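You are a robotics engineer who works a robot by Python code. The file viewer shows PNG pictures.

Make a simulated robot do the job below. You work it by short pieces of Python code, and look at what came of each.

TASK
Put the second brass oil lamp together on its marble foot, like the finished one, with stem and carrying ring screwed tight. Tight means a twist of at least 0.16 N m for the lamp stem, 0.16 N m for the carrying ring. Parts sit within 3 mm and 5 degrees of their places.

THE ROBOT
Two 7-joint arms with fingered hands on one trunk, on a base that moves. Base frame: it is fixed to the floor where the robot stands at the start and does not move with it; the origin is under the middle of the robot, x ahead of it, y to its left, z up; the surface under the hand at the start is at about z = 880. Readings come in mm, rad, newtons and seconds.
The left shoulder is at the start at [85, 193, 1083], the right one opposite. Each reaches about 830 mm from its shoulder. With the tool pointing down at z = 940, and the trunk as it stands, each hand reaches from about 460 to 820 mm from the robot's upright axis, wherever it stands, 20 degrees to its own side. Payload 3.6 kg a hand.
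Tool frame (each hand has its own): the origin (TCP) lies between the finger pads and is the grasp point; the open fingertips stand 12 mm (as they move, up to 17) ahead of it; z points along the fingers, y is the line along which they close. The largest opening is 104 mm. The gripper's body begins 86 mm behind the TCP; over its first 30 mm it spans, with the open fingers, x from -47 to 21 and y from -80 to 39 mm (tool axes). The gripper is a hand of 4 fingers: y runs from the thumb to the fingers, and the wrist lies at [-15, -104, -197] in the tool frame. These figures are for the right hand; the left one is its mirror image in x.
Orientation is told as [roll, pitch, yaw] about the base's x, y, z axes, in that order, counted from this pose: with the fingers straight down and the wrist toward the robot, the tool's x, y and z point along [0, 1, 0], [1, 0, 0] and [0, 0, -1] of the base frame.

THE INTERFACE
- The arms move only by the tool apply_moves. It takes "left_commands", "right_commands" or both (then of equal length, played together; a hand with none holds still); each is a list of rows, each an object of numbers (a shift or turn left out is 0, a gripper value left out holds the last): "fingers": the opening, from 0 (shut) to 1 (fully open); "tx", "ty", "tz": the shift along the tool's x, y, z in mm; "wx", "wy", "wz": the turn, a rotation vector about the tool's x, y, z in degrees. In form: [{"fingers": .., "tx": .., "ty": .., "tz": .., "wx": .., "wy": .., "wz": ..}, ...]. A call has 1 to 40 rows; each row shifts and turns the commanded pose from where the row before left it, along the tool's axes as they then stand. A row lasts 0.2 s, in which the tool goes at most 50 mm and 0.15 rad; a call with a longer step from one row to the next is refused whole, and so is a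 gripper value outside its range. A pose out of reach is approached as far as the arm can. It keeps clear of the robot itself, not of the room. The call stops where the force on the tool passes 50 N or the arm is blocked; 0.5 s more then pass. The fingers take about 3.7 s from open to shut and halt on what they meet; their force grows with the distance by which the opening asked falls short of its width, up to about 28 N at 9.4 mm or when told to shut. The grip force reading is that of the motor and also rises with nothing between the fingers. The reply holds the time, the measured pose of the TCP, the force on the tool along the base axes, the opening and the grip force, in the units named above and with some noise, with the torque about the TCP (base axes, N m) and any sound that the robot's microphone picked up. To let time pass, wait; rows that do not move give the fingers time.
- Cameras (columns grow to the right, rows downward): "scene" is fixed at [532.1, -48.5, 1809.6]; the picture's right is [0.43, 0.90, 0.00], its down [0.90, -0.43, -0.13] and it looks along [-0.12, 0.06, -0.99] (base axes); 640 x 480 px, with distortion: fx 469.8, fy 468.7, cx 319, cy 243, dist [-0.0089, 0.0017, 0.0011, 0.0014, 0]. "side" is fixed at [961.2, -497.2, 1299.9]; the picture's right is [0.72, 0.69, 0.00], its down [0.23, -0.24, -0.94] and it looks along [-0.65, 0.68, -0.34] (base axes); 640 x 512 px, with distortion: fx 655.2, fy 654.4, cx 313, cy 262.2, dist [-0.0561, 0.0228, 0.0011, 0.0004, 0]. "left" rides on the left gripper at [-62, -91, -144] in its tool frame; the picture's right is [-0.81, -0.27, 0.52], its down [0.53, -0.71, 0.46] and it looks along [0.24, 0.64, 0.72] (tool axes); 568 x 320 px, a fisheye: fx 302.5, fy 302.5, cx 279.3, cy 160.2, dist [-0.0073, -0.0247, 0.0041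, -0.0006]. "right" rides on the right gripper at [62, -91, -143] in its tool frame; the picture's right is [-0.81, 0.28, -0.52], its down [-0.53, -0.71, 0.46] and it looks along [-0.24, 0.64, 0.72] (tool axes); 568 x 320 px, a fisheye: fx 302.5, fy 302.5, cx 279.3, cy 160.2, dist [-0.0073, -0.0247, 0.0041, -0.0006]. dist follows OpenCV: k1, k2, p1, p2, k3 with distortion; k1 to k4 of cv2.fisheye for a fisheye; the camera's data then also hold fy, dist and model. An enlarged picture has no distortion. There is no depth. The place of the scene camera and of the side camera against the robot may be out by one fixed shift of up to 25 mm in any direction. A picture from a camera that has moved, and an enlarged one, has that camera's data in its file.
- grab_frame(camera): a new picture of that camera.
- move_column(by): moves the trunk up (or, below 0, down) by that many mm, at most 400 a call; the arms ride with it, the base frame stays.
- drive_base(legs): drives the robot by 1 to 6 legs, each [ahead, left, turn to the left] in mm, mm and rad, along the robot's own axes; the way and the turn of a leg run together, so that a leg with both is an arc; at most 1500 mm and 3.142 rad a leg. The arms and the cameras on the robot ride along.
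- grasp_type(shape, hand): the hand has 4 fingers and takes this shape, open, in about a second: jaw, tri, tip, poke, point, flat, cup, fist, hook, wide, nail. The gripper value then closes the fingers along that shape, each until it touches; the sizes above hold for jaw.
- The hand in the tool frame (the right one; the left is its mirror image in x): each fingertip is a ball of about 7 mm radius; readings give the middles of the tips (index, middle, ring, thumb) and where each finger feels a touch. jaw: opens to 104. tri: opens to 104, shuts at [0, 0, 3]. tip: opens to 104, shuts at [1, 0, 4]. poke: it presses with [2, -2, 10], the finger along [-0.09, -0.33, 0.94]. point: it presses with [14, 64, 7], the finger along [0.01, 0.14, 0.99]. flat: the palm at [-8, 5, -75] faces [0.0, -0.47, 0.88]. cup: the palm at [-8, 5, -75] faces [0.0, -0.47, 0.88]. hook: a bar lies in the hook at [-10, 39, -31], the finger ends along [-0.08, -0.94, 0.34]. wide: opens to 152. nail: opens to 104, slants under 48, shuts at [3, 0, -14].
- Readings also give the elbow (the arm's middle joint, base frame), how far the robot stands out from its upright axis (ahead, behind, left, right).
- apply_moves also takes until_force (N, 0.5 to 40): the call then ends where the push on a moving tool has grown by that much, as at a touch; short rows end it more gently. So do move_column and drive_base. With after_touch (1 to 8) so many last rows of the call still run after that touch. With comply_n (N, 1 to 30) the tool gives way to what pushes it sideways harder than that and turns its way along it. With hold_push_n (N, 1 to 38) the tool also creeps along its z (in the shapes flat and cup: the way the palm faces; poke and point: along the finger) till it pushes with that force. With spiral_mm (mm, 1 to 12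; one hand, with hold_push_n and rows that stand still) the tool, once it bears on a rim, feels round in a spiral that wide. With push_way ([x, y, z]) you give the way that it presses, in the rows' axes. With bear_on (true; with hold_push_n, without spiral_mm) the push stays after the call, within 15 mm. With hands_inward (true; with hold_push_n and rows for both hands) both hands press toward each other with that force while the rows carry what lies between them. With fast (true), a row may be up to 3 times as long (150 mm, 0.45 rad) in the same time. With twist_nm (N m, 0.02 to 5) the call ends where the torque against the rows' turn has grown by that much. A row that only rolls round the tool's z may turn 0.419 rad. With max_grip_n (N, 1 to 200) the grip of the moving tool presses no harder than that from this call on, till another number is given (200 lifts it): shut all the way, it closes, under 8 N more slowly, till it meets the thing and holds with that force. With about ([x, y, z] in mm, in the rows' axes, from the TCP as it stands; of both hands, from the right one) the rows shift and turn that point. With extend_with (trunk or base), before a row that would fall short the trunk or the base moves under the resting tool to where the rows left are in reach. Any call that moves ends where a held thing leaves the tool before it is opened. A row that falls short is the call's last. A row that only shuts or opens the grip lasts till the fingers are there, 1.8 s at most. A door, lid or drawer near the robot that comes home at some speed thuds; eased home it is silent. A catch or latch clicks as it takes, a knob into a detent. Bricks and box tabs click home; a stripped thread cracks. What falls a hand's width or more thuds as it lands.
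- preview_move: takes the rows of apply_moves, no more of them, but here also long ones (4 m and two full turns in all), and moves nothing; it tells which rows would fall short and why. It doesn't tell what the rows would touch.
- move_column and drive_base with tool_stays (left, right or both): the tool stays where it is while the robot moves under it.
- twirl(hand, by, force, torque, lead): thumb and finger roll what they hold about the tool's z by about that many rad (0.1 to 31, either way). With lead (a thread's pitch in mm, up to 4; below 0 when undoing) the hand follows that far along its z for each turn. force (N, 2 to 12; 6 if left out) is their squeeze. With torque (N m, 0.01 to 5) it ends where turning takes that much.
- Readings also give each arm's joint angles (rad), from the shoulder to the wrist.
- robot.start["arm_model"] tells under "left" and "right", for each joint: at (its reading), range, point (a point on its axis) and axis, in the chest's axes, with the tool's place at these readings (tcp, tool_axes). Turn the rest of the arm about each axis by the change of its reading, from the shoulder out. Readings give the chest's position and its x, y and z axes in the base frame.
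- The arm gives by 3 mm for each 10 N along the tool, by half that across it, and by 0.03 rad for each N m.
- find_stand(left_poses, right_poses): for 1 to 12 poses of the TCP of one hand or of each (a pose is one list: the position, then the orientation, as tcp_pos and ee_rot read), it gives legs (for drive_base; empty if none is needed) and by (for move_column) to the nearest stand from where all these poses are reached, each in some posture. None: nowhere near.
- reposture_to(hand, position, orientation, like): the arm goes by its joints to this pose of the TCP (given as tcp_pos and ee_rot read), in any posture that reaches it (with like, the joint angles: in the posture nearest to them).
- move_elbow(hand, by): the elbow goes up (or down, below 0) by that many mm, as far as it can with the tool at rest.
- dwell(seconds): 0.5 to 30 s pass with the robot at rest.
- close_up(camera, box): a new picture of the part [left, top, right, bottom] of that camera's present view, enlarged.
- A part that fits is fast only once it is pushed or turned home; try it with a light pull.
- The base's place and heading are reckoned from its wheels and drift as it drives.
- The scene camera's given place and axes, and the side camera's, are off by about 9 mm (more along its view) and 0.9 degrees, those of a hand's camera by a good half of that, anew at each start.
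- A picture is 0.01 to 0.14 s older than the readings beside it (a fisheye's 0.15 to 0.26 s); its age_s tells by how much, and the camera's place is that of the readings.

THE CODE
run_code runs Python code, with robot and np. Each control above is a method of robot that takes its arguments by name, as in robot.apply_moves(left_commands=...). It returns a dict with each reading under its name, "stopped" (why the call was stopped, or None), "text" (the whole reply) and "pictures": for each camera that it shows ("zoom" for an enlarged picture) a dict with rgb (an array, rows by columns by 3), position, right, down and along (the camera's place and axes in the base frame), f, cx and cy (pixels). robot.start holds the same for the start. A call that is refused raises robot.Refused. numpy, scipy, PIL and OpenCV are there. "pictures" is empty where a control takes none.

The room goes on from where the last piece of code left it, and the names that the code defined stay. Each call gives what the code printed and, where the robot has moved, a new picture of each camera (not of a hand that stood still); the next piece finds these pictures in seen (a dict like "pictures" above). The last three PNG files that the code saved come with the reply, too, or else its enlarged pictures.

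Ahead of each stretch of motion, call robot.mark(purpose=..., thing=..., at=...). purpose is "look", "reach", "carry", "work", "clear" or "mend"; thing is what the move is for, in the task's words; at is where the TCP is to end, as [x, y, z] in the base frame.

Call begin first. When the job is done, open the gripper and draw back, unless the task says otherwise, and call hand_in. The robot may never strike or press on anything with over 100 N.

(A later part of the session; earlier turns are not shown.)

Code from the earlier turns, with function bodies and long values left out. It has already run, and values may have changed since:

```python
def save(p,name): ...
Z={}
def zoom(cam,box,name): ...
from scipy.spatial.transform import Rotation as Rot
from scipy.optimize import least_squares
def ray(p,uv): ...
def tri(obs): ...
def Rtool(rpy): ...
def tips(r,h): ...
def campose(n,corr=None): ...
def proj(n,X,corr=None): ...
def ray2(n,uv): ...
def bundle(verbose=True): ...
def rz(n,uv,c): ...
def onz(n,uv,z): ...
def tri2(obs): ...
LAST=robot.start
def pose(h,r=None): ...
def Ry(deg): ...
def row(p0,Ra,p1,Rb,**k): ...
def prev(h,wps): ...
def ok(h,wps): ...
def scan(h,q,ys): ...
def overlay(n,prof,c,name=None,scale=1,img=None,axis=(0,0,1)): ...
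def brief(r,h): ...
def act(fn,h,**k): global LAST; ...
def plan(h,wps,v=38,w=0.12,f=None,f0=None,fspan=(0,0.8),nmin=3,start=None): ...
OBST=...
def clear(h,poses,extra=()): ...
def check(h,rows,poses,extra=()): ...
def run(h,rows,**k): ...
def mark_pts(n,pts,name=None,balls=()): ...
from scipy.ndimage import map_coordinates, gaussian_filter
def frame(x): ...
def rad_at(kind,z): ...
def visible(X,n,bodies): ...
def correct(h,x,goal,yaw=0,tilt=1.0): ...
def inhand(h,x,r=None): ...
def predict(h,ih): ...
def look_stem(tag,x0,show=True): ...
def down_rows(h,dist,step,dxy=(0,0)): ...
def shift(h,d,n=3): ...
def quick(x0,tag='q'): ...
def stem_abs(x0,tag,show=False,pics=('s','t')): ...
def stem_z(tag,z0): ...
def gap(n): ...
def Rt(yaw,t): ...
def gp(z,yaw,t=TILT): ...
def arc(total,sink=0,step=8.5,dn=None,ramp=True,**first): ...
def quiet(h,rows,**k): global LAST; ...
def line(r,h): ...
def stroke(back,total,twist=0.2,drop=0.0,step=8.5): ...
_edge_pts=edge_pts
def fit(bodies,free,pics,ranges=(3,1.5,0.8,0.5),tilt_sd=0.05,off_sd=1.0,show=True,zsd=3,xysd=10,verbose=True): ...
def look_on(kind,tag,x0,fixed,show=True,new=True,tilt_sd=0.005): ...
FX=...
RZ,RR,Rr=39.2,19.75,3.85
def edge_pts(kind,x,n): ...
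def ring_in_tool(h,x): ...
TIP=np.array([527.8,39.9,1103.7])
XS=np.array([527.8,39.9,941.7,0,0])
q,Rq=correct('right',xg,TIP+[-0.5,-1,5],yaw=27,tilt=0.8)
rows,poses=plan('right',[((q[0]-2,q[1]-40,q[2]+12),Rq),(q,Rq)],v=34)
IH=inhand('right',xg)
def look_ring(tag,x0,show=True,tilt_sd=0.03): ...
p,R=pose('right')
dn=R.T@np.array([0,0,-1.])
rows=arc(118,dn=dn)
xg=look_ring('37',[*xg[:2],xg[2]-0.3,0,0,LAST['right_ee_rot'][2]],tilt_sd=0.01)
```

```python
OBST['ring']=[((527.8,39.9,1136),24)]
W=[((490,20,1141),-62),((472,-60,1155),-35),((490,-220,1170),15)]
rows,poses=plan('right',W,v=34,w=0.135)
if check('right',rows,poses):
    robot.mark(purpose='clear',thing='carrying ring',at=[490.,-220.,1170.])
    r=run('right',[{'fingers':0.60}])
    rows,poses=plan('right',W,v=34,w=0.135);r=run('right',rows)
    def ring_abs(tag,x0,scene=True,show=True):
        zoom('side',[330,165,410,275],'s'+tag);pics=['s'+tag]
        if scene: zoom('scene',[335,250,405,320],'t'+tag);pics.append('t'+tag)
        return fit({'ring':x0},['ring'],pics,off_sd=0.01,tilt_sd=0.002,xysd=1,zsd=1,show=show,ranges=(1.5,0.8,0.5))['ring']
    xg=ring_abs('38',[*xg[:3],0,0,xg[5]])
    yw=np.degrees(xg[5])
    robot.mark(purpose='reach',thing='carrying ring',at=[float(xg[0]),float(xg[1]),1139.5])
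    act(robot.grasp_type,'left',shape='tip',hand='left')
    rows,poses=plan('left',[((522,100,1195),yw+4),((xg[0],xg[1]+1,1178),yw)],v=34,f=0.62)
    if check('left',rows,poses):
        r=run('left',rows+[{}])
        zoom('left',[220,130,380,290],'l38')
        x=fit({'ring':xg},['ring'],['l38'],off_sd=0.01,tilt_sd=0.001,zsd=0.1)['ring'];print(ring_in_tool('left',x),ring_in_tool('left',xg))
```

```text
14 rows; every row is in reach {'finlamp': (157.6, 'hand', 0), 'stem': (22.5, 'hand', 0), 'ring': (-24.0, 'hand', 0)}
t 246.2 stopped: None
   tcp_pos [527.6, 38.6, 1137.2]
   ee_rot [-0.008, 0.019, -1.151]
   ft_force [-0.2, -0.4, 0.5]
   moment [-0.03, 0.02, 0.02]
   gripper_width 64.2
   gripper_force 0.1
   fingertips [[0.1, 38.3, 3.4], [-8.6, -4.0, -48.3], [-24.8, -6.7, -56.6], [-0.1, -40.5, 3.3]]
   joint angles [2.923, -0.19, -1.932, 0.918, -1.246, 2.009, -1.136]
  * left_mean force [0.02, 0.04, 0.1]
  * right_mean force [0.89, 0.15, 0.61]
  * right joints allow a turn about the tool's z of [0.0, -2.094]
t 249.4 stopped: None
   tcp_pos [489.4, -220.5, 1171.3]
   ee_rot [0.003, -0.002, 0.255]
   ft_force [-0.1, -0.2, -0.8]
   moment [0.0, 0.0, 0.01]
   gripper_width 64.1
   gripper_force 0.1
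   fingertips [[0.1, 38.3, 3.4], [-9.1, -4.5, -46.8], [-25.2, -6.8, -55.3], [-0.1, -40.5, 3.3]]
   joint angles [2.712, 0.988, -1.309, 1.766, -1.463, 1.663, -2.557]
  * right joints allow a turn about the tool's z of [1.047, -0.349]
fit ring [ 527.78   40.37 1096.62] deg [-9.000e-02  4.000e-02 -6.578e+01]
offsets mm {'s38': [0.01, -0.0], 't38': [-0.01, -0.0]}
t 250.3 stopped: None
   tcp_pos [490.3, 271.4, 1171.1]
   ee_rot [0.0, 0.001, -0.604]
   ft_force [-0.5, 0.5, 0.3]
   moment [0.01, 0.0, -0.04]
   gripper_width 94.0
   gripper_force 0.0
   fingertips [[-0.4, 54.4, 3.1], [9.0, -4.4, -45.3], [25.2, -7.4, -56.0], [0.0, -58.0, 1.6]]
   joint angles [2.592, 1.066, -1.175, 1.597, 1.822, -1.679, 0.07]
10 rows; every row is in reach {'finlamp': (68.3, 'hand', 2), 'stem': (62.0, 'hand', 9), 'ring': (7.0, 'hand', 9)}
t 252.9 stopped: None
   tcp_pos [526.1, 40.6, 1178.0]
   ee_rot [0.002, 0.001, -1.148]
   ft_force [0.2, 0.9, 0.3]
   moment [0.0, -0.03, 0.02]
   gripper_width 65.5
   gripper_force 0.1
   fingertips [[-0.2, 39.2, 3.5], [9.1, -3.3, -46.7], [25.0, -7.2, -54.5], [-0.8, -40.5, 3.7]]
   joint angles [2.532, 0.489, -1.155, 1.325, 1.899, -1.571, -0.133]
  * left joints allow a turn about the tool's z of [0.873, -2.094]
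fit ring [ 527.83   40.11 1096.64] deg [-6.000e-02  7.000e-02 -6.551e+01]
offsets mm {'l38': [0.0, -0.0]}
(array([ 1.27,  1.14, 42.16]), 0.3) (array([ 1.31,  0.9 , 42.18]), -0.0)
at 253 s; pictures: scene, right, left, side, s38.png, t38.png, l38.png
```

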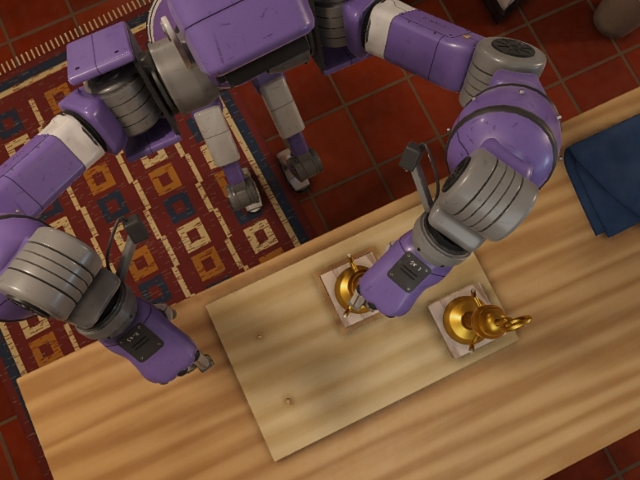

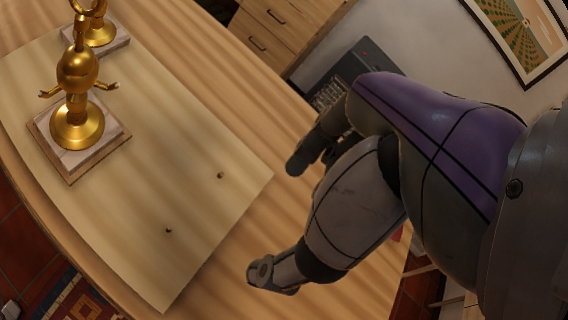

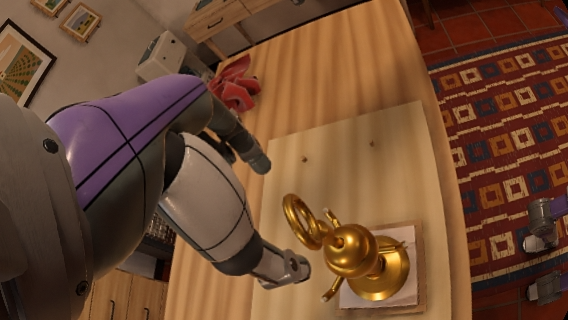

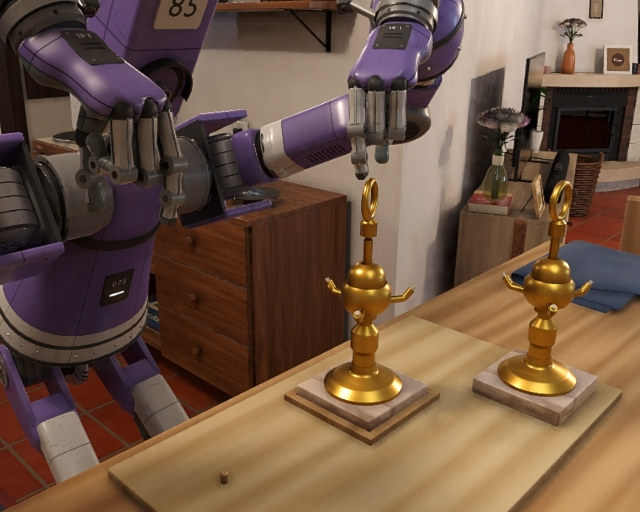

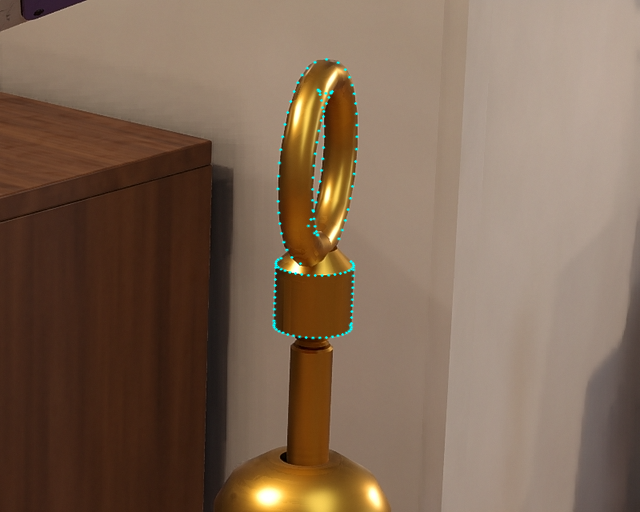

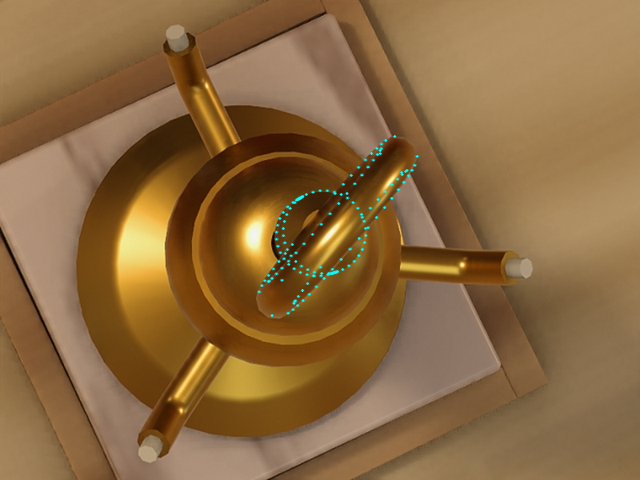

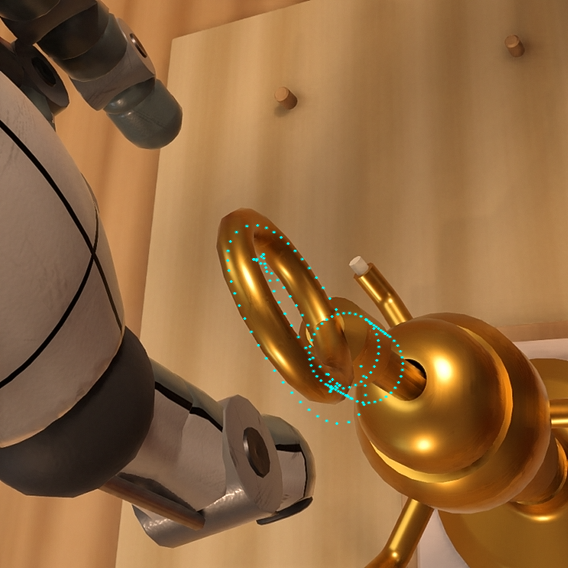

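```python
def coarse(n,x0,rng=6,yr=6):
    im=gaussian_filter(np.sqrt(np.asarray(Z[n]['rgb'],float)),(1.5,1.5,0));gy,gx=np.gradient(im,axis=(0,1));best=(-1,None)
    for dy in np.radians(np.arange(-yr,yr+0.1,2)):
        x=np.array(x0,float);x[5]+=dy;X,T=edge_pts('ring',x,n);v=visible(X,n,{'ring':x});X=X[v];T=T[v]
        t=proj(n,X+T*.1)-proj(n,X);t/=np.linalg.norm(t,axis=1)[:,None]
        for a in np.arange(-rng,rng+.1,0.5):
            for b in np.arange(-rng,rng+.1,0.5):
                u=np.round(proj(n,X+[a,b,0])).astype(int);u[:,0]=np.clip(u[:,0],0,im.shape[1]-1);u[:,1]=np.clip(u[:,1],0,im.shape[0]-1)
                g=np.linalg.norm(-t[:,1:2]*gx[u[:,1],u[:,0]]+t[:,0:1]*gy[u[:,1],u[:,0]],axis=1);s=np.minimum(g,1.0).sum()
                if s>best[0]: best=(s,x+[a,b,0,0,0,0])
    return best[1]
def ring_hand(tag,x0,show=True):
    zoom('left',[205,120,365,280],'l'+tag)
    x=fit({'ring':coarse('l'+tag,x0)},['ring'],['l'+tag],off_sd=0.01,tilt_sd=0.001,zsd=0.05,ranges=(0.8,0.5),show=show,verbose=False)['ring']
    return ring_in_tool('left',x)
print(ring_hand('39',xg))
zoom('side',[325,120,425,250],'s39');mark_pts('s39',[xg[:3]+[0,0,RZ]],balls=tips(LAST,'left'));
```

```text
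(array([ 2.2 ,  6.19, 42.17]), -0.2)
at 253 s; pictures: l39.png, s39.png
```

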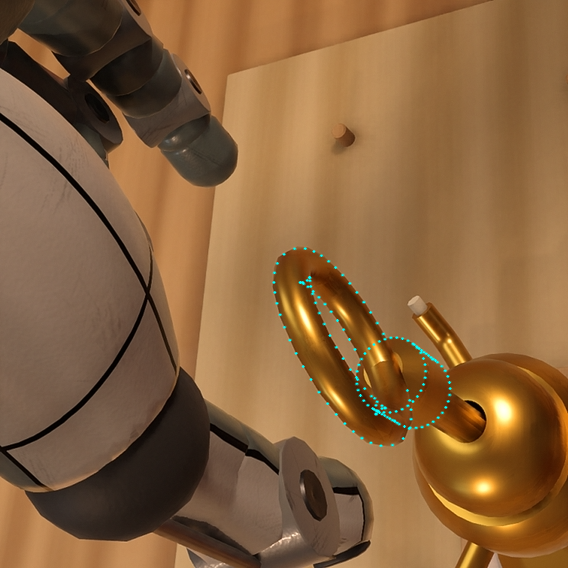

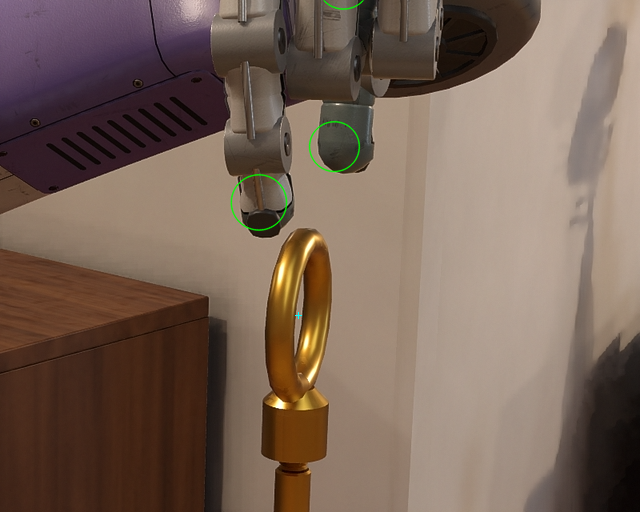

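```python
p,R=pose('left');tg=p+R@np.array([0.7,3.5,0]);tg[2]=1139
rows,poses=plan('left',[(tg,None)],v=12,f=0.57,fspan=(0.6,1))
r=run('left',rows+[{}])
print(ring_hand('40',xg),ring_in_tool('left',xg))
zoom('side',[325,120,425,250],'s40');mark_pts('s40',[xg[:3]+[0,0,RZ]],balls=tips(LAST,'left'));
```

```text
t 254.6 stopped: None
   tcp_pos [530.7, 38.5, 1138.7]
   ee_rot [0.002, -0.001, -1.148]
   ft_force [-0.2, -0.1, 0.6]
   moment [0.0, 0.0, 0.0]
   gripper_width 59.1
   gripper_force 0.1
   fingertips [[-0.1, 35.6, 3.8], [9.1, -3.3, -46.7], [25.0, -7.2, -54.5], [-0.6, -38.2, 2.8]]
   joint angles [2.471, 0.538, -1.196, 1.435, 1.88, -1.485, -0.113]
  * left joints allow a turn about the tool's z of [1.047, -2.443]
(array([-1.28, -1.81,  2.87]), 0.1) (array([-1.94, -2.95,  2.87]), -0.0)
at 255 s; pictures: scene, left, side, l40.png, s40.png
```

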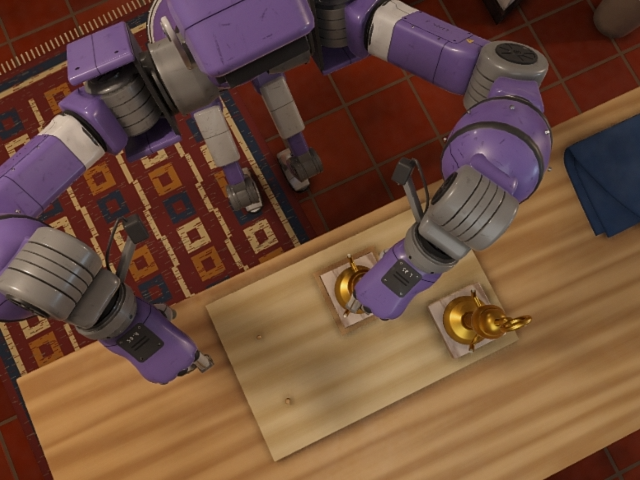

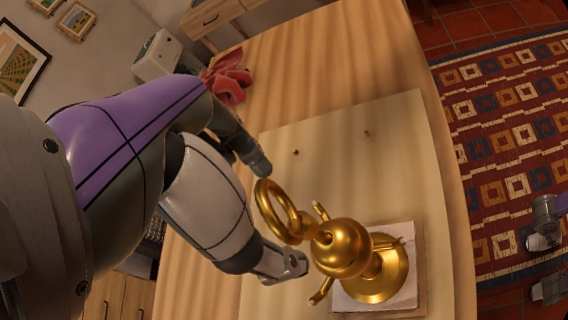

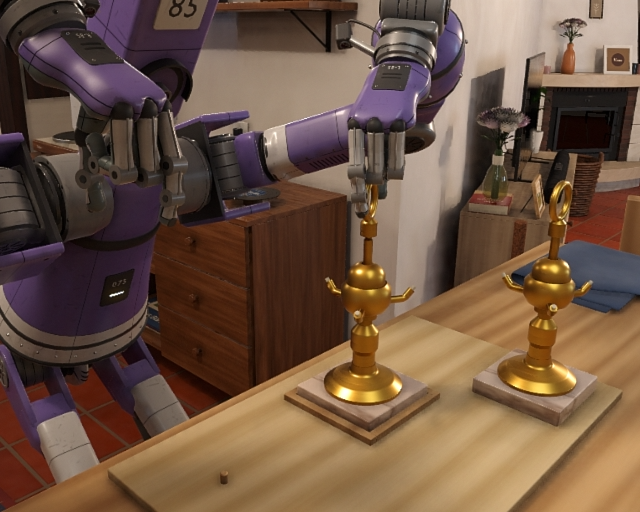

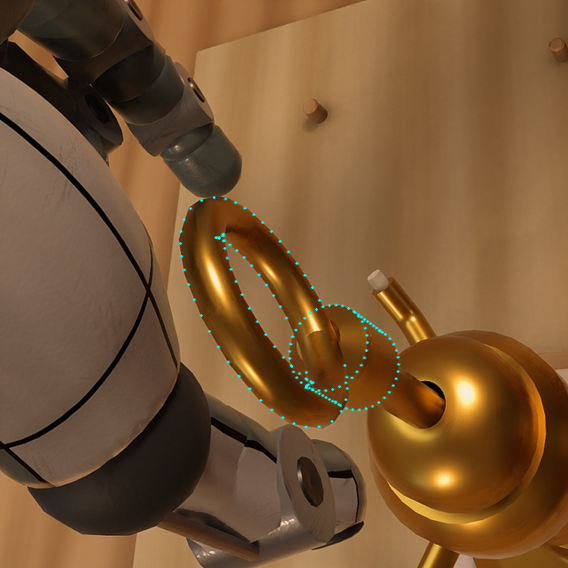

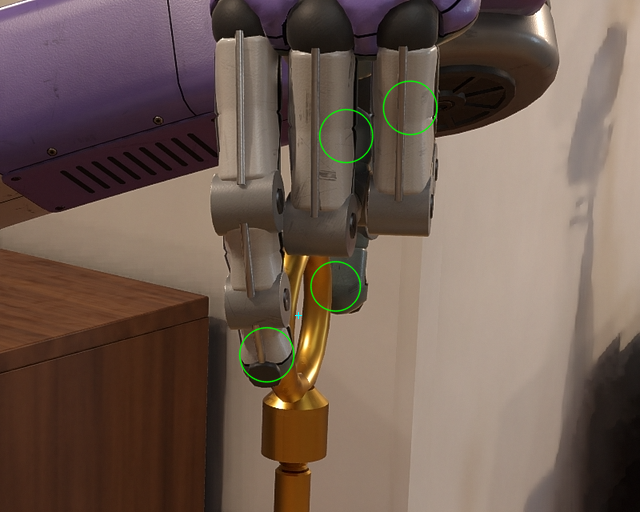

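```python
ZD=np.array([0,0,1.])
print(robot.preview_move(left_commands=arc(54,dn=ZD,step=12)+arc(-180,dn=ZD,step=16)+arc(180,dn=ZD,step=12))['text'])
robot.mark(purpose='work',thing='carrying ring',at=[528.,40.,1134.])
r=run('left',[{'tx':-0.6,'ty':-0.4},{'fingers':0.0}],max_grip_n=12)
if r['left_gripper_width']>35 and abs(np.array(r['left_ft_force'])).max()<5:
    r=run('left',arc(54,dn=ZD,step=12,sink=0.2),twist_nm=0.12)
    xg=ring_abs('41',[*xg[:2],xg[2]-0.2,0,0,LAST['left_ee_rot'][2]],scene=False)
    print(ring_hand('41',xg),ring_in_tool('left',xg))
```

```text
every row is in reach
left fingertips at the last pose, as now bent (base frame): [[512.0, 7.0, 1135.0], [539.0, 37.0, 1186.0], [555.0, 32.0, 1194.0], [549.0, 71.0, 1136.0]]
t 256.3 stopped: None
   tcp_pos [530.5, 39.0, 1137.2]
   ee_rot [0.002, 0.001, -1.146]
   ft_force [1.6, -0.6, -0.2]
   moment [0.04, -0.01, 0.01]
   gripper_width 42.3
   gripper_force 11.4
   fingertips [[0.6, 27.1, 3.6], [8.9, -3.9, -53.1], [25.1, -6.6, -60.2], [-0.3, -29.5, 2.9]]
   joint angles [2.471, 0.539, -1.196, 1.44, 1.88, -1.485, -0.11]
  * left_touch [[-0.9, 23.2, 2.9], None, None, [-0.7, -24.4, 1.6]]
  * left joints allow a turn about the tool's z of [1.047, -2.443]
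t 257.9 stopped: None
   tcp_pos [529.4, 38.3, 1137.6]
   ee_rot [0.0, -0.002, -2.092]
   ft_force [0.2, -2.5, 0.7]
   moment [0.03, -0.02, 0.03]
   gripper_width 41.5
   gripper_force 11.4
   fingertips [[0.6, 27.1, 3.6], [9.2, -3.0, -58.1], [25.0, -5.4, -65.7], [-0.3, -29.5, 2.9]]
   joint angles [2.44, 0.227, -1.086, 0.822, 2.11, -1.977, -1.126]
  * left_touch [[-1.1, 22.8, 3.2], None, None, [-0.9, -24.1, 3.4]]
  * left joints allow a turn about the tool's z of [0.175, -3.316]
fit ring [ 527.82   40.76 1096.54] deg [ 7.0000e-02  9.0000e-02 -1.1811e+02]
offsets mm {'s41': [0.0, -0.0]}
(array([-0.16,  1.79,  1.86]), -4.2) (array([-2.59, -1.43,  1.85]), 1.8)
at 258 s; pictures: scene, left, side, s41.png, l41.png
```

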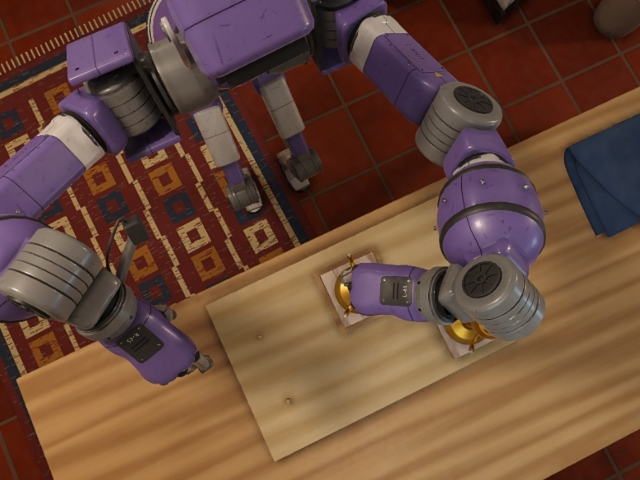

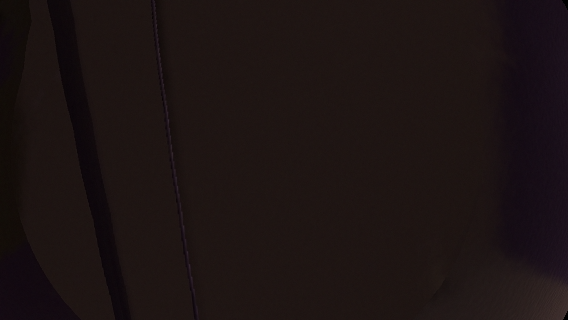

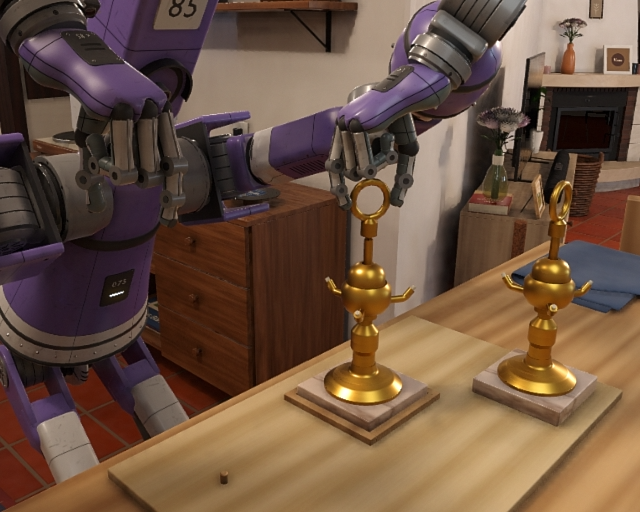

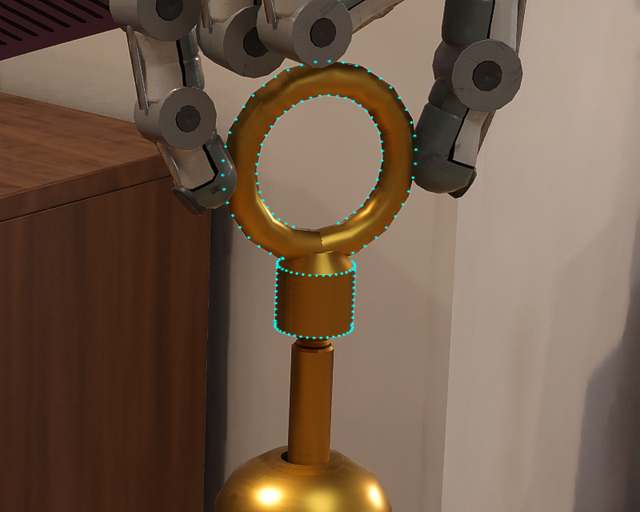

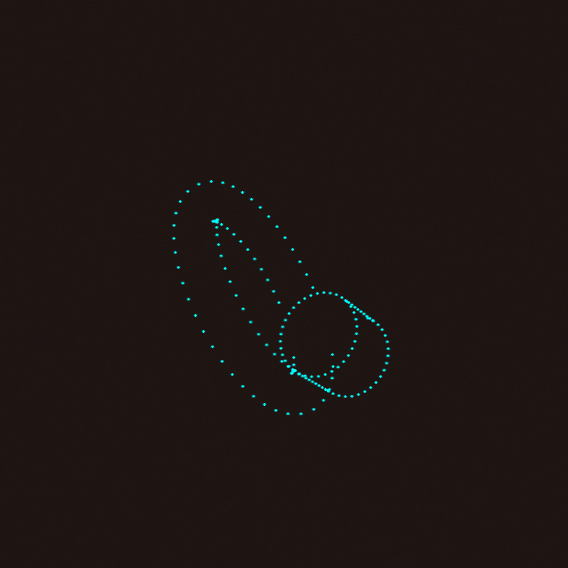

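```python
def camclear(p,R,elbow):
    w=p+R@np.array([15,-104,-197.]);c=p+R@np.array([-62,-91,-144.]);d=np.array(elbow)-w;d/=np.linalg.norm(d);s=(c-w)@d
    return round(float(s)),round(float(np.linalg.norm(c-w-s*d)))
p,R=pose('left');print(LAST['left_elbow'],camclear(p,R,LAST['left_elbow']),LAST['chest position'],LAST['trunk travel left (down, up)'])
AM=robot.start['arm_model']['left']
def fk(q,chest=None):
    T=np.eye(4);pts=[]
    for i in range(7):
        a=np.array(AM['axis'][i]);c=np.array(AM['point'][i]);pts.append((T@[*c,1])[:3])
        M=np.eye(4);M[:3,:3]=Rot.from_rotvec(a/np.linalg.norm(a)*(q[i]-AM['at'][i])).as_matrix();M[:3,3]=c-M[:3,:3]@c;T=T@M
    o,A=chest or (np.array(LAST['chest position']),np.array(LAST['chest axes']).T)
    return o+A@(T@[*AM['tcp'],1])[:3],A@T[:3,:3]@np.array(AM['tool_axes']).T,o+A@pts[3]
for q in([2.44,0.227,-1.086,0.822,2.11,-1.977,-1.126],[2.471,0.539,-1.196,1.44,1.88,-1.485,-0.11],[2.663,0.361,-1.391,1.609,1.391,-1.897,1.494]):
    a=fk(q);print(a[0].round(),a[2].round(),camclear(*a))
rng=np.array(AM['range'])
def ik(p,R,q0,j3,chest=None):
    def f(q):
        a,b,_=fk(q,chest);return np.r_[(a-p)/100,Rot.from_matrix(R.T@b).as_rotvec(),(q[2]-j3)]
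    s=least_squares(f,q0);return s.x,s.cost
for j3 in(-1.1,-1.5,-1.9):
    q=np.array([2.471,0.539,-1.196,1.44,1.88,-1.485,-0.11])
    for y in(-66,-80,-90,-100,-110,-120):
        q,c=ik(p,Ry(y),q,j3);print(j3,y,q.round(2),camclear(*fk(q)))
for y0 in(75,80,85,90,100):
    s,_=ok('left',[((528,40,1136),y) for y in list(range(-105,y0,15))+[y0]]);print(y0,s)
```

```text
[381.1, 235.2, 1180.1] (94, 11) [69.1, 0.3, 1092.9] [-311.0, 225.0]
[ 530.   39. 1139.] [ 380.  238. 1181.] (94, 12)
[ 530.   38. 1138.] [ 351.  330. 1179.] (34, 88)
[ 531.   36. 1138.] [ 348.  276. 1232.] (-53, 78)
-1.1 -66 [ 2.41  0.52 -1.1   1.45  1.82 -1.54 -0.1 ] (35, 87)
-1.1 -80 [ 2.41  0.48 -1.1   1.32  1.94 -1.59 -0.38] (57, 75)
-1.1 -90 [ 2.41  0.43 -1.1   1.21  2.01 -1.66 -0.57] (70, 63)
-1.1 -100 [ 2.42  0.38 -1.1   1.1   2.07 -1.75 -0.76] (81, 48)
-1.1 -110 [ 2.43  0.31 -1.1   0.97  2.11 -1.85 -0.94] (89, 30)
-1.1 -120 [ 2.44  0.23 -1.1   0.83  2.12 -1.97 -1.13] (94, 12)
-1.5 -66 [ 2.66  0.58 -1.5   1.45  2.09 -1.32 -0.19] (31, 89)
-1.5 -80 [ 2.64  0.53 -1.5   1.32  2.23 -1.4  -0.49] (54, 78)
-1.5 -90 [ 2.62  0.48 -1.5   1.21  2.31 -1.48 -0.69] (68, 66)
-1.5 -100 [ 2.61  0.43 -1.5   1.1   2.37 -1.59 -0.88] (79, 51)
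-1.5 -110 [ 2.6   0.35 -1.5   0.97  2.42 -1.71 -1.06] (88, 35)
-1.5 -120 [ 2.59  0.27 -1.5   0.83  2.44 -1.85 -1.24] (92, 20)
-1.9 -66 [ 2.92  0.55 -1.9   1.45  2.39 -1.13 -0.34] (29, 90)
-1.9 -80 [ 2.87  0.51 -1.9   1.32  2.54 -1.25 -0.65] (53, 78)
-1.9 -90 [ 2.84  0.46 -1.9   1.21  2.62 -1.35 -0.86] (67, 67)
-1.9 -100 [ 2.81  0.4  -1.9   1.1   2.69 -1.48 -1.05] (78, 53)
-1.9 -110 [ 2.78  0.33 -1.9   0.97  2.73 -1.61 -1.22] (86, 39)
-1.9 -120 [ 2.75  0.25 -1.9   0.83  2.76 -1.76 -1.39] (90, 28)
75 None
80 row 14 (row 14: joint 1, 6 at its end (1 is at the shoulder); short by 2.0 mm and 0.105 rad; the last pose is in reach with the trunk moved by 50.0 mm; with extend_with the robot looks for a place from which the rows are in reach)
85 row 14 (row 14: joint 1, 6 at its end (1 is at the shoulder); short by 2.0 mm and 0.192 rad; the last pose is in reach with the trunk moved by 50.0 mm; with extend_with the robot looks for a place from which the rows are in reach)
90 row 14 (row 14: joint 1, 6 at its end (1 is at the shoulder); short by 2.0 mm and 0.297 rad; the last pose is in reach with the trunk moved by 50.0 mm; with extend_with the robot looks for a place from which the rows are in reach)
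100 row 14, 15 (row 14: joint 1, 6 at its end (1 is at the shoulder); short by 2.0 mm and 0.297 rad; the last pose is in reach with the trunk moved by 100.0 mm; with extend_with the robot looks for a place from which the rows are in reach)
at 258 s; pictures: scene, side
```

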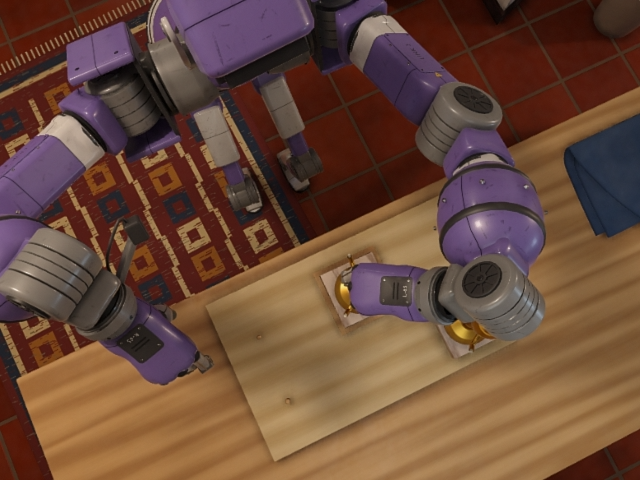

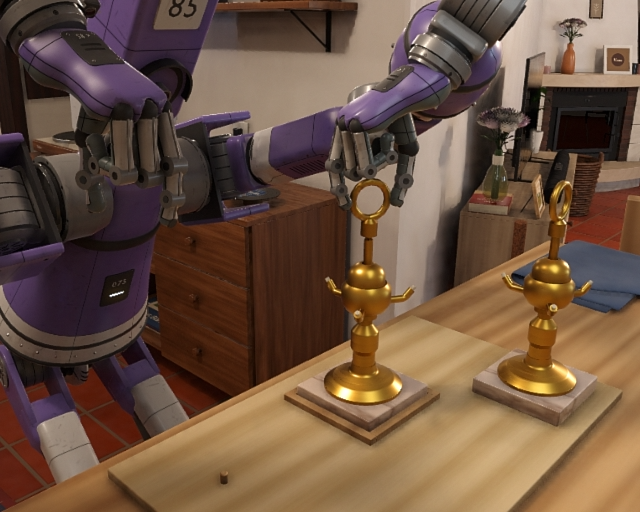

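```python
rows=[{'fingers':0.59}]+arc(-180,dn=ZD,step=15,sink=-6)
r=run('left',rows)
r=act(robot.move_column,'left',by=110,tool_stays='left');print(r['chest position'],r['chest axes'],r['right_tcp_pos'],r['left_elbow'])
for y0 in(90,95,100,105):
    s,_=ok('left',[((528,40,1138),y) for y in list(range(60,-91,-15))+list(range(-75,y0,15))+[y0]+list(range(75,-91,-15))]);print(y0,s)
xg=ring_abs('42',[*xg[:3],0,0,np.radians(61)],scene=False)
print(ring_hand('42',xg),ring_in_tool('left',xg))
```

```text
t 261.9 stopped: None
   tcp_pos [528.1, 38.8, 1146.4]
   ee_rot [0.0, 0.001, 1.057]
   ft_force [-0.2, 0.0, -0.6]
   moment [0.01, 0.0, -0.01]
   gripper_width 62.2
   gripper_force 0.0
   fingertips [[0.1, 38.6, 3.9], [9.6, -2.3, -47.4], [24.6, -6.9, -55.9], [0.8, -39.0, 2.8]]
   joint angles [2.906, 0.113, -1.791, 1.264, 1.726, -2.019, 2.0]
  * left joints allow a turn about the tool's z of [3.316, -0.175]
t 264.3 stopped: None
   tcp_pos [529.3, 38.6, 1143.6]
   ee_rot [0.001, -0.001, 1.052]
   ft_force [-0.1, 0.3, -0.6]
   moment [0.01, -0.03, 0.01]
   gripper_width 62.2
   gripper_force 0.0
   fingertips [[0.1, 38.6, 3.9], [9.6, -2.3, -47.4], [24.6, -6.9, -55.9], [0.8, -39.0, 2.8]]
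   joint angles [2.639, 0.141, -1.911, 1.447, 1.681, -1.831, 2.175]
[49.6, -0.5, 1198.7] [[0.8964, 0.0, -0.4432], [0.0, 1.0, 0.0001], [0.4432, 0.0, 0.8964]] [489.7, -220.5, 1279.8] [328.0, 209.6, 1357.5]
90 None
95 None
100 None
105 None
fit ring [ 527.51   40.77 1096.31] deg [2.00e-02 4.00e-02 6.11e+01]
offsets mm {'s42': [-0.0, 0.0]}
(array([ 0.62, -0.02,  8.07]), 1.1) (array([2.63, 1.02, 8.09]), 0.8)
at 264 s; pictures: scene, right, left, side, s42.png, l42.png
```

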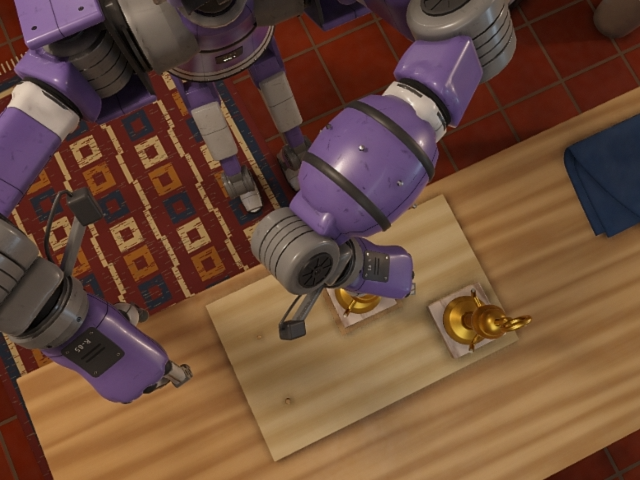

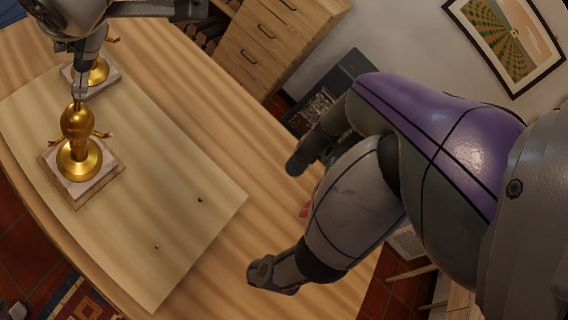

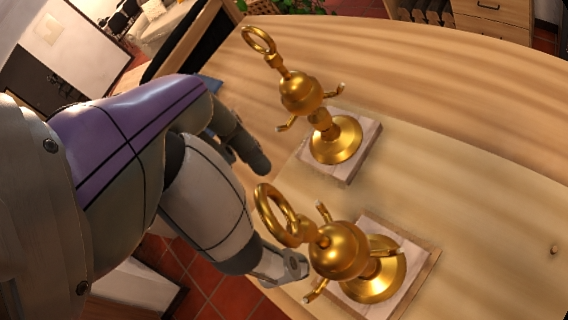

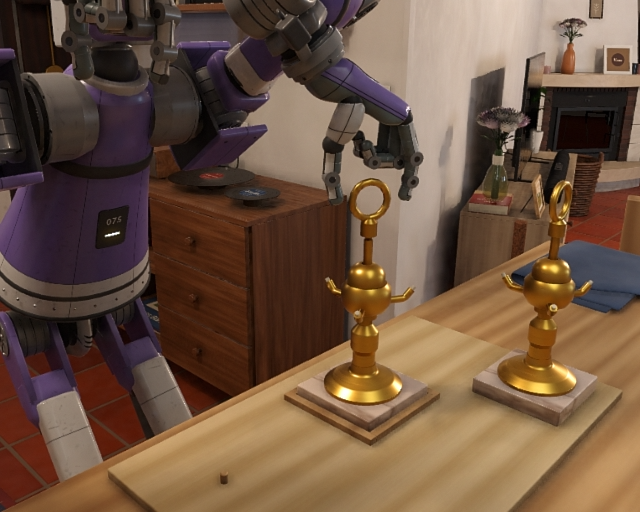

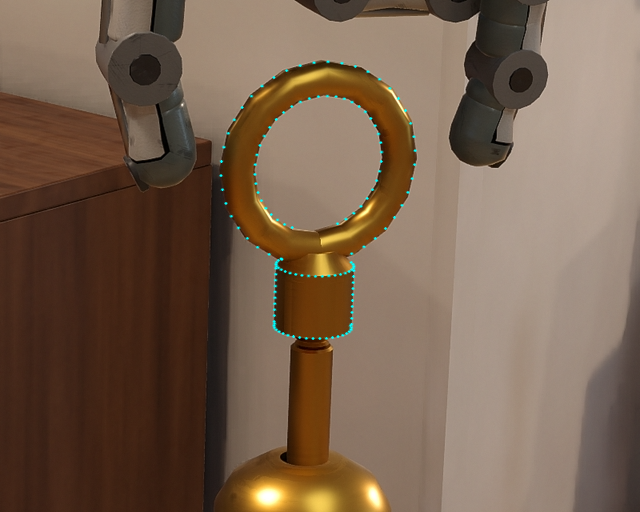

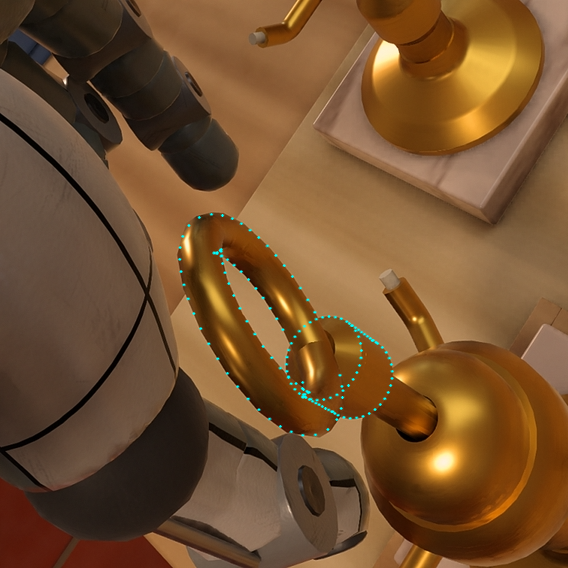

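```python
def grip_turn(total,pre=None,twist=0.12,step=12,grip=12):
    rows=([pre] if pre else [])+[{'fingers':0.0}]
    r=quiet('left',rows,max_grip_n=grip);line(r,'left');print('    w',r['left_gripper_width'],r['left_fingertips'][0],r['left_fingertips'][3],r.get('left_touch'))
    if r['stopped'] or r['left_gripper_width']<36 or abs(np.array(r['left_ft_force'])).max()>5: return r,False
    r=quiet('left',arc(total,dn=ZD,step=step,sink=total/288),twist_nm=twist);line(r,'left');print('    w',r['left_gripper_width'],r['left_fingertips'][0],r['left_fingertips'][3],r.get('left_touch'),'cam',camclear(*pose('left'),r['left_elbow']))
    return r,(r['stopped'] is None and r['left_gripper_width']>36)
def swing_back(tag,total=180):
    global xg
    p,R=pose('left');drop=float(np.clip(p[2]-(xg[2]-0.6+RZ+3.0),-2,3))
    r=quiet('left',[{'fingers':0.57}]+arc(-total,dn=ZD,step=15,sink=drop));line(r,'left')
    xg=ring_abs(tag,[527.7,40.3,xg[2]-0.6,0,0,LAST['left_ee_rot'][2]],scene=False)
    e=ring_hand(tag,xg);print('    ring in tool',e,ring_in_tool('left',xg),r.get('left_touch'))
    return e
r,good=grip_turn(141,pre={'tx':0.5,'ty':0.3,'tz':5.0,'wz':-0.7})
if good: e=swing_back('43')
```

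```text
t 266.2 [528.7, 39.4, 1141.2] yaw 60.8 F [1.2, -0.1, 1.1] M [-0.04, 0.02, -0.02] grip 12.6 None
    w 41.7 [-0.1, 27.9, 4.2] [0.4, -30.1, 3.2] [[0.2, 23.4, 4.2], None, None, [-0.4, -24.3, 4.1]]
t 269.2 [528.5, 38.8, 1140.5] yaw -80.2 F [-1.7, -1.4, -0.2] M [-0.04, 0.0, 0.0] grip 12.3 None
    w 41.1 [-0.1, 27.9, 4.2] [0.4, -30.1, 3.2] [[1.2, 23.2, 5.2], None, None, [-1.3, -23.7, 3.9]] cam (46, 82)
t 273.3 [529.6, 39.8, 1138.4] yaw 100.1 F [0.6, -0.9, 0.2] M [0.01, 0.0, -0.01] grip 0.0 None
fit ring [ 527.61   40.7  1095.87] deg [9.0000e-02 2.0000e-02 1.0265e+02]
offsets mm {'s43': [-0.0, -0.0]}
    ring in tool (array([ 2.21, -0.11,  3.33]), 4.2) (array([1.73, 1.25, 3.33]), 2.6) None
at 273 s; pictures: scene, left, side, s43.png, l43.png
```

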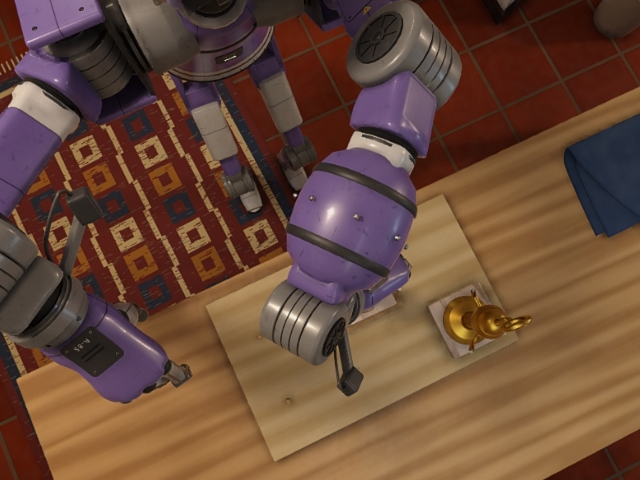

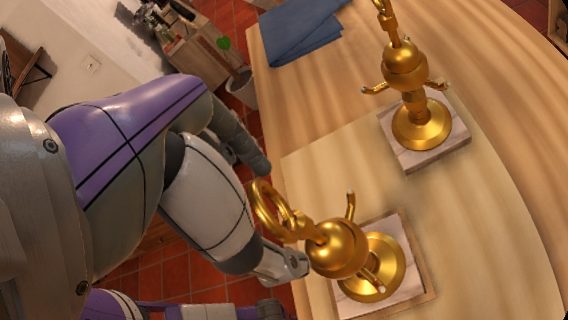

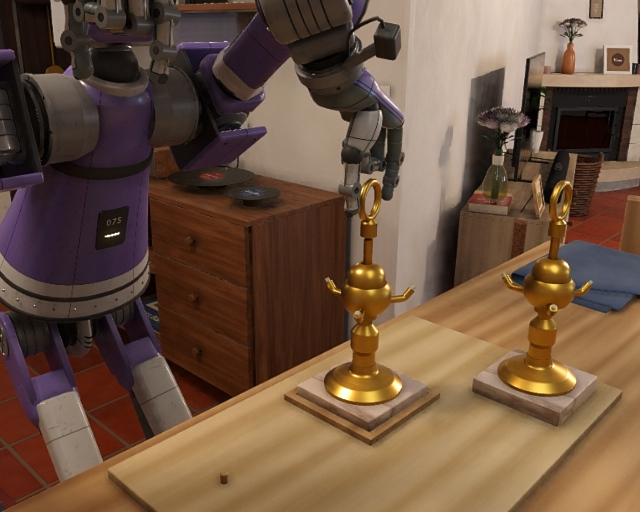

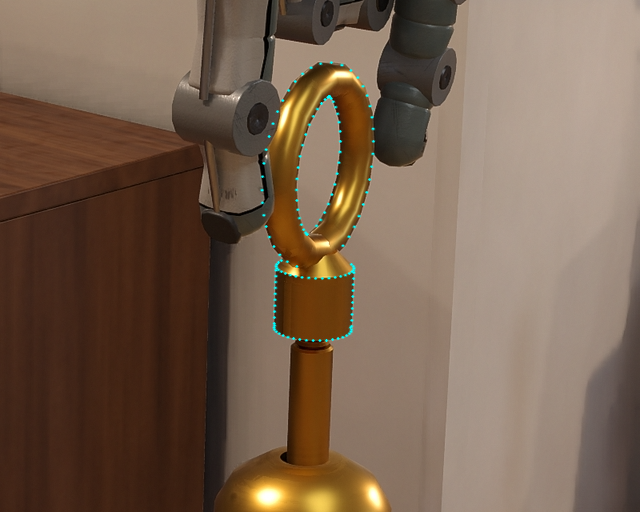

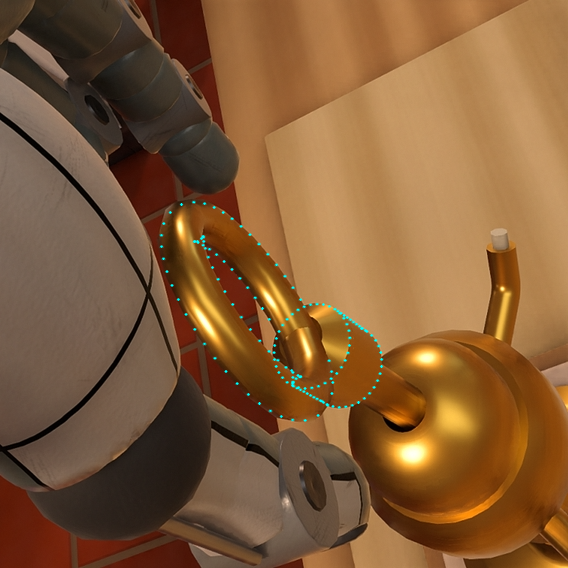

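```python
def pre_row(e):
    e2=ring_in_tool('left',xg);d=(e[0]+e2[0])/2-np.array([0.1,-0.8,3.3]);a=(e[1]+e2[1])/2
    pre={}
    if abs(d[0])>1.0 or abs(d[1])>2.0 or abs(a)>2.5:
        pre=dict(tx=float(0.65*d[0]),ty=float(0.5*d[1]),wz=float(-a),fingers=0.52)
    return pre
def half_turn(tag,e,**k):
    pre=pre_row(e);yaw=np.degrees(LAST['left_ee_rot'][2])-pre.get('wz',0)
    if max(abs(pre.get('tx',0)),abs(pre.get('ty',0)))>3.5 or yaw>106: print('odd',pre);return None
    r,good=grip_turn(yaw+82,pre=pre or None,**k)
    return swing_back(tag,182.5) if good else None
for i in range(4):
    e=half_turn('44',e)
    if e is None: break
zoom('side',[350,215,390,255],'s45');
```

```text
t 274.8 [528.4, 39.9, 1138.7] yaw 103.5 F [-0.7, 1.3, 0.0] M [-0.02, 0.01, -0.01] grip 12.5 None
    w 43.2 [-0.1, 26.4, 3.8] [0.3, -30.3, 2.9] [[0.1, 22.6, 2.5], None, None, [0.3, -24.5, 3.4]]
t 278.7 [527.8, 39.6, 1137.9] yaw -82.3 F [1.7, -0.9, -0.2] M [0.03, -0.02, 0.03] grip 11.5 None
    w 41.3 [0.2, 27.5, 3.4] [-0.3, -28.3, 3.1] [[-0.2, 23.9, 3.1], None, None, [0.4, -23.5, 2.9]] cam (49, 81)
t 283.0 [526.4, 38.2, 1138.6] yaw 100.6 F [-0.6, -0.2, -0.5] M [-0.01, -0.01, 0.04] grip 0.0 None
fit ring [ 527.46   40.84 1095.18] deg [8.000e-02 3.000e-02 9.865e+01]
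offsets mm {'s44': [-0.0, -0.0]}
    ring in tool (array([-1.7 ,  0.26,  4.2 ]), -0.2) (array([-1.58,  2.42,  4.22]), -1.9) None
t 284.6 [527.7, 42.0, 1137.6] yaw 99.2 F [0.0, 0.1, -1.0] M [-0.03, -0.03, 0.01] grip 11.9 None
    w 40.9 [-0.9, 26.6, 4.7] [-0.3, -30.5, 3.6] [[0.3, 22.1, 3.4], None, None, [0.7, -26.4, 3.6]]
t 288.4 [528.0, 38.0, 1138.7] yaw -82.3 F [-0.8, -3.2, 0.0] M [-0.02, 0.0, 0.05] grip 12.5 None
    w 39.4 [-0.5, 27.4, 4.5] [-0.3, -30.5, 3.6] [[1.4, 23.4, 3.3], None, None, [0.5, -24.6, 2.7]] cam (47, 82)
t 292.7 [527.5, 39.8, 1135.8] yaw 100.7 F [0.1, 0.0, 0.1] M [0.0, 0.02, 0.0] grip 0.1 None
fit ring [ 527.53   40.84 1094.55] deg [8.000e-02 6.000e-02 9.852e+01]
offsets mm {'s44': [0.0, -0.0]}
    ring in tool (array([-0.25, -0.95,  2.05]), -0.3) (array([-0.28,  1.06,  2.05]), -2.2) None
t 294.2 [527.7, 40.0, 1135.7] yaw 100.5 F [1.7, 0.2, 0.1] M [0.0, 0.0, 0.02] grip 12.0 None
    w 42.1 [0.5, 26.8, 4.3] [-0.1, -30.7, 3.3] [[-0.5, 22.0, 3.4], None, None, [0.8, -25.8, 3.5]]
t 298.1 [527.3, 39.3, 1136.6] yaw -82.3 F [-1.7, -3.3, -0.5] M [0.03, -0.04, 0.03] grip 11.8 None
    w 41.7 [0.5, 26.8, 4.3] [0.2, -30.2, 2.8] [[0.1, 23.4, 2.9], None, None, [1.1, -24.7, 3.2]] cam (48, 81)
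t 302.3 [528.9, 39.4, 1137.7] yaw 100.3 F [0.1, 0.8, -0.6] M [0.02, 0.02, 0.03] grip 0.0 None
fit ring [ 527.55   40.91 1093.92] deg [7.000e-02 4.000e-02 9.505e+01]
offsets mm {'s44': [0.0, -0.0]}
    ring in tool (array([ 1.66, -1.49,  4.56]), -1.0) (array([1.01, 1.74, 4.58]), -5.2) None
t 303.9 [526.8, 41.0, 1137.0] yaw 97.3 F [-0.5, 1.0, -0.2] M [-0.05, 0.01, 0.04] grip 12.8 None
    w 41.6 [-1.3, 25.7, 3.7] [0.1, -31.8, 3.2] [[-1.6, 21.2, 3.6], None, None, [0.0, -25.7, 2.5]]
t 307.5 [527.4, 38.0, 1135.3] yaw -82.3 F [0.4, -3.3, 0.4] M [-0.03, -0.04, 0.03] grip 12.4 None
    w 39.2 [0.1, 26.2, 4.3] [2.1, -29.7, 3.2] [[1.0, 22.3, 4.4], None, None, [2.3, -25.1, 3.3]] cam (46, 82)
t 311.9 [527.1, 39.7, 1136.7] yaw 100.6 F [0.1, -0.2, 0.2] M [0.0, -0.02, -0.02] grip 0.1 None
fit ring [ 527.52   40.82 1093.31] deg [6.000e-02 3.000e-02 9.271e+01]
offsets mm {'s44': [0.0, -0.0]}
    ring in tool (array([-0.83, -0.31,  4.2 ]), -7.5) (array([-0.66,  1.04,  4.19]), -7.8) None
at 312 s; pictures: scene, side, s44.png, l44.png, s45.png
```

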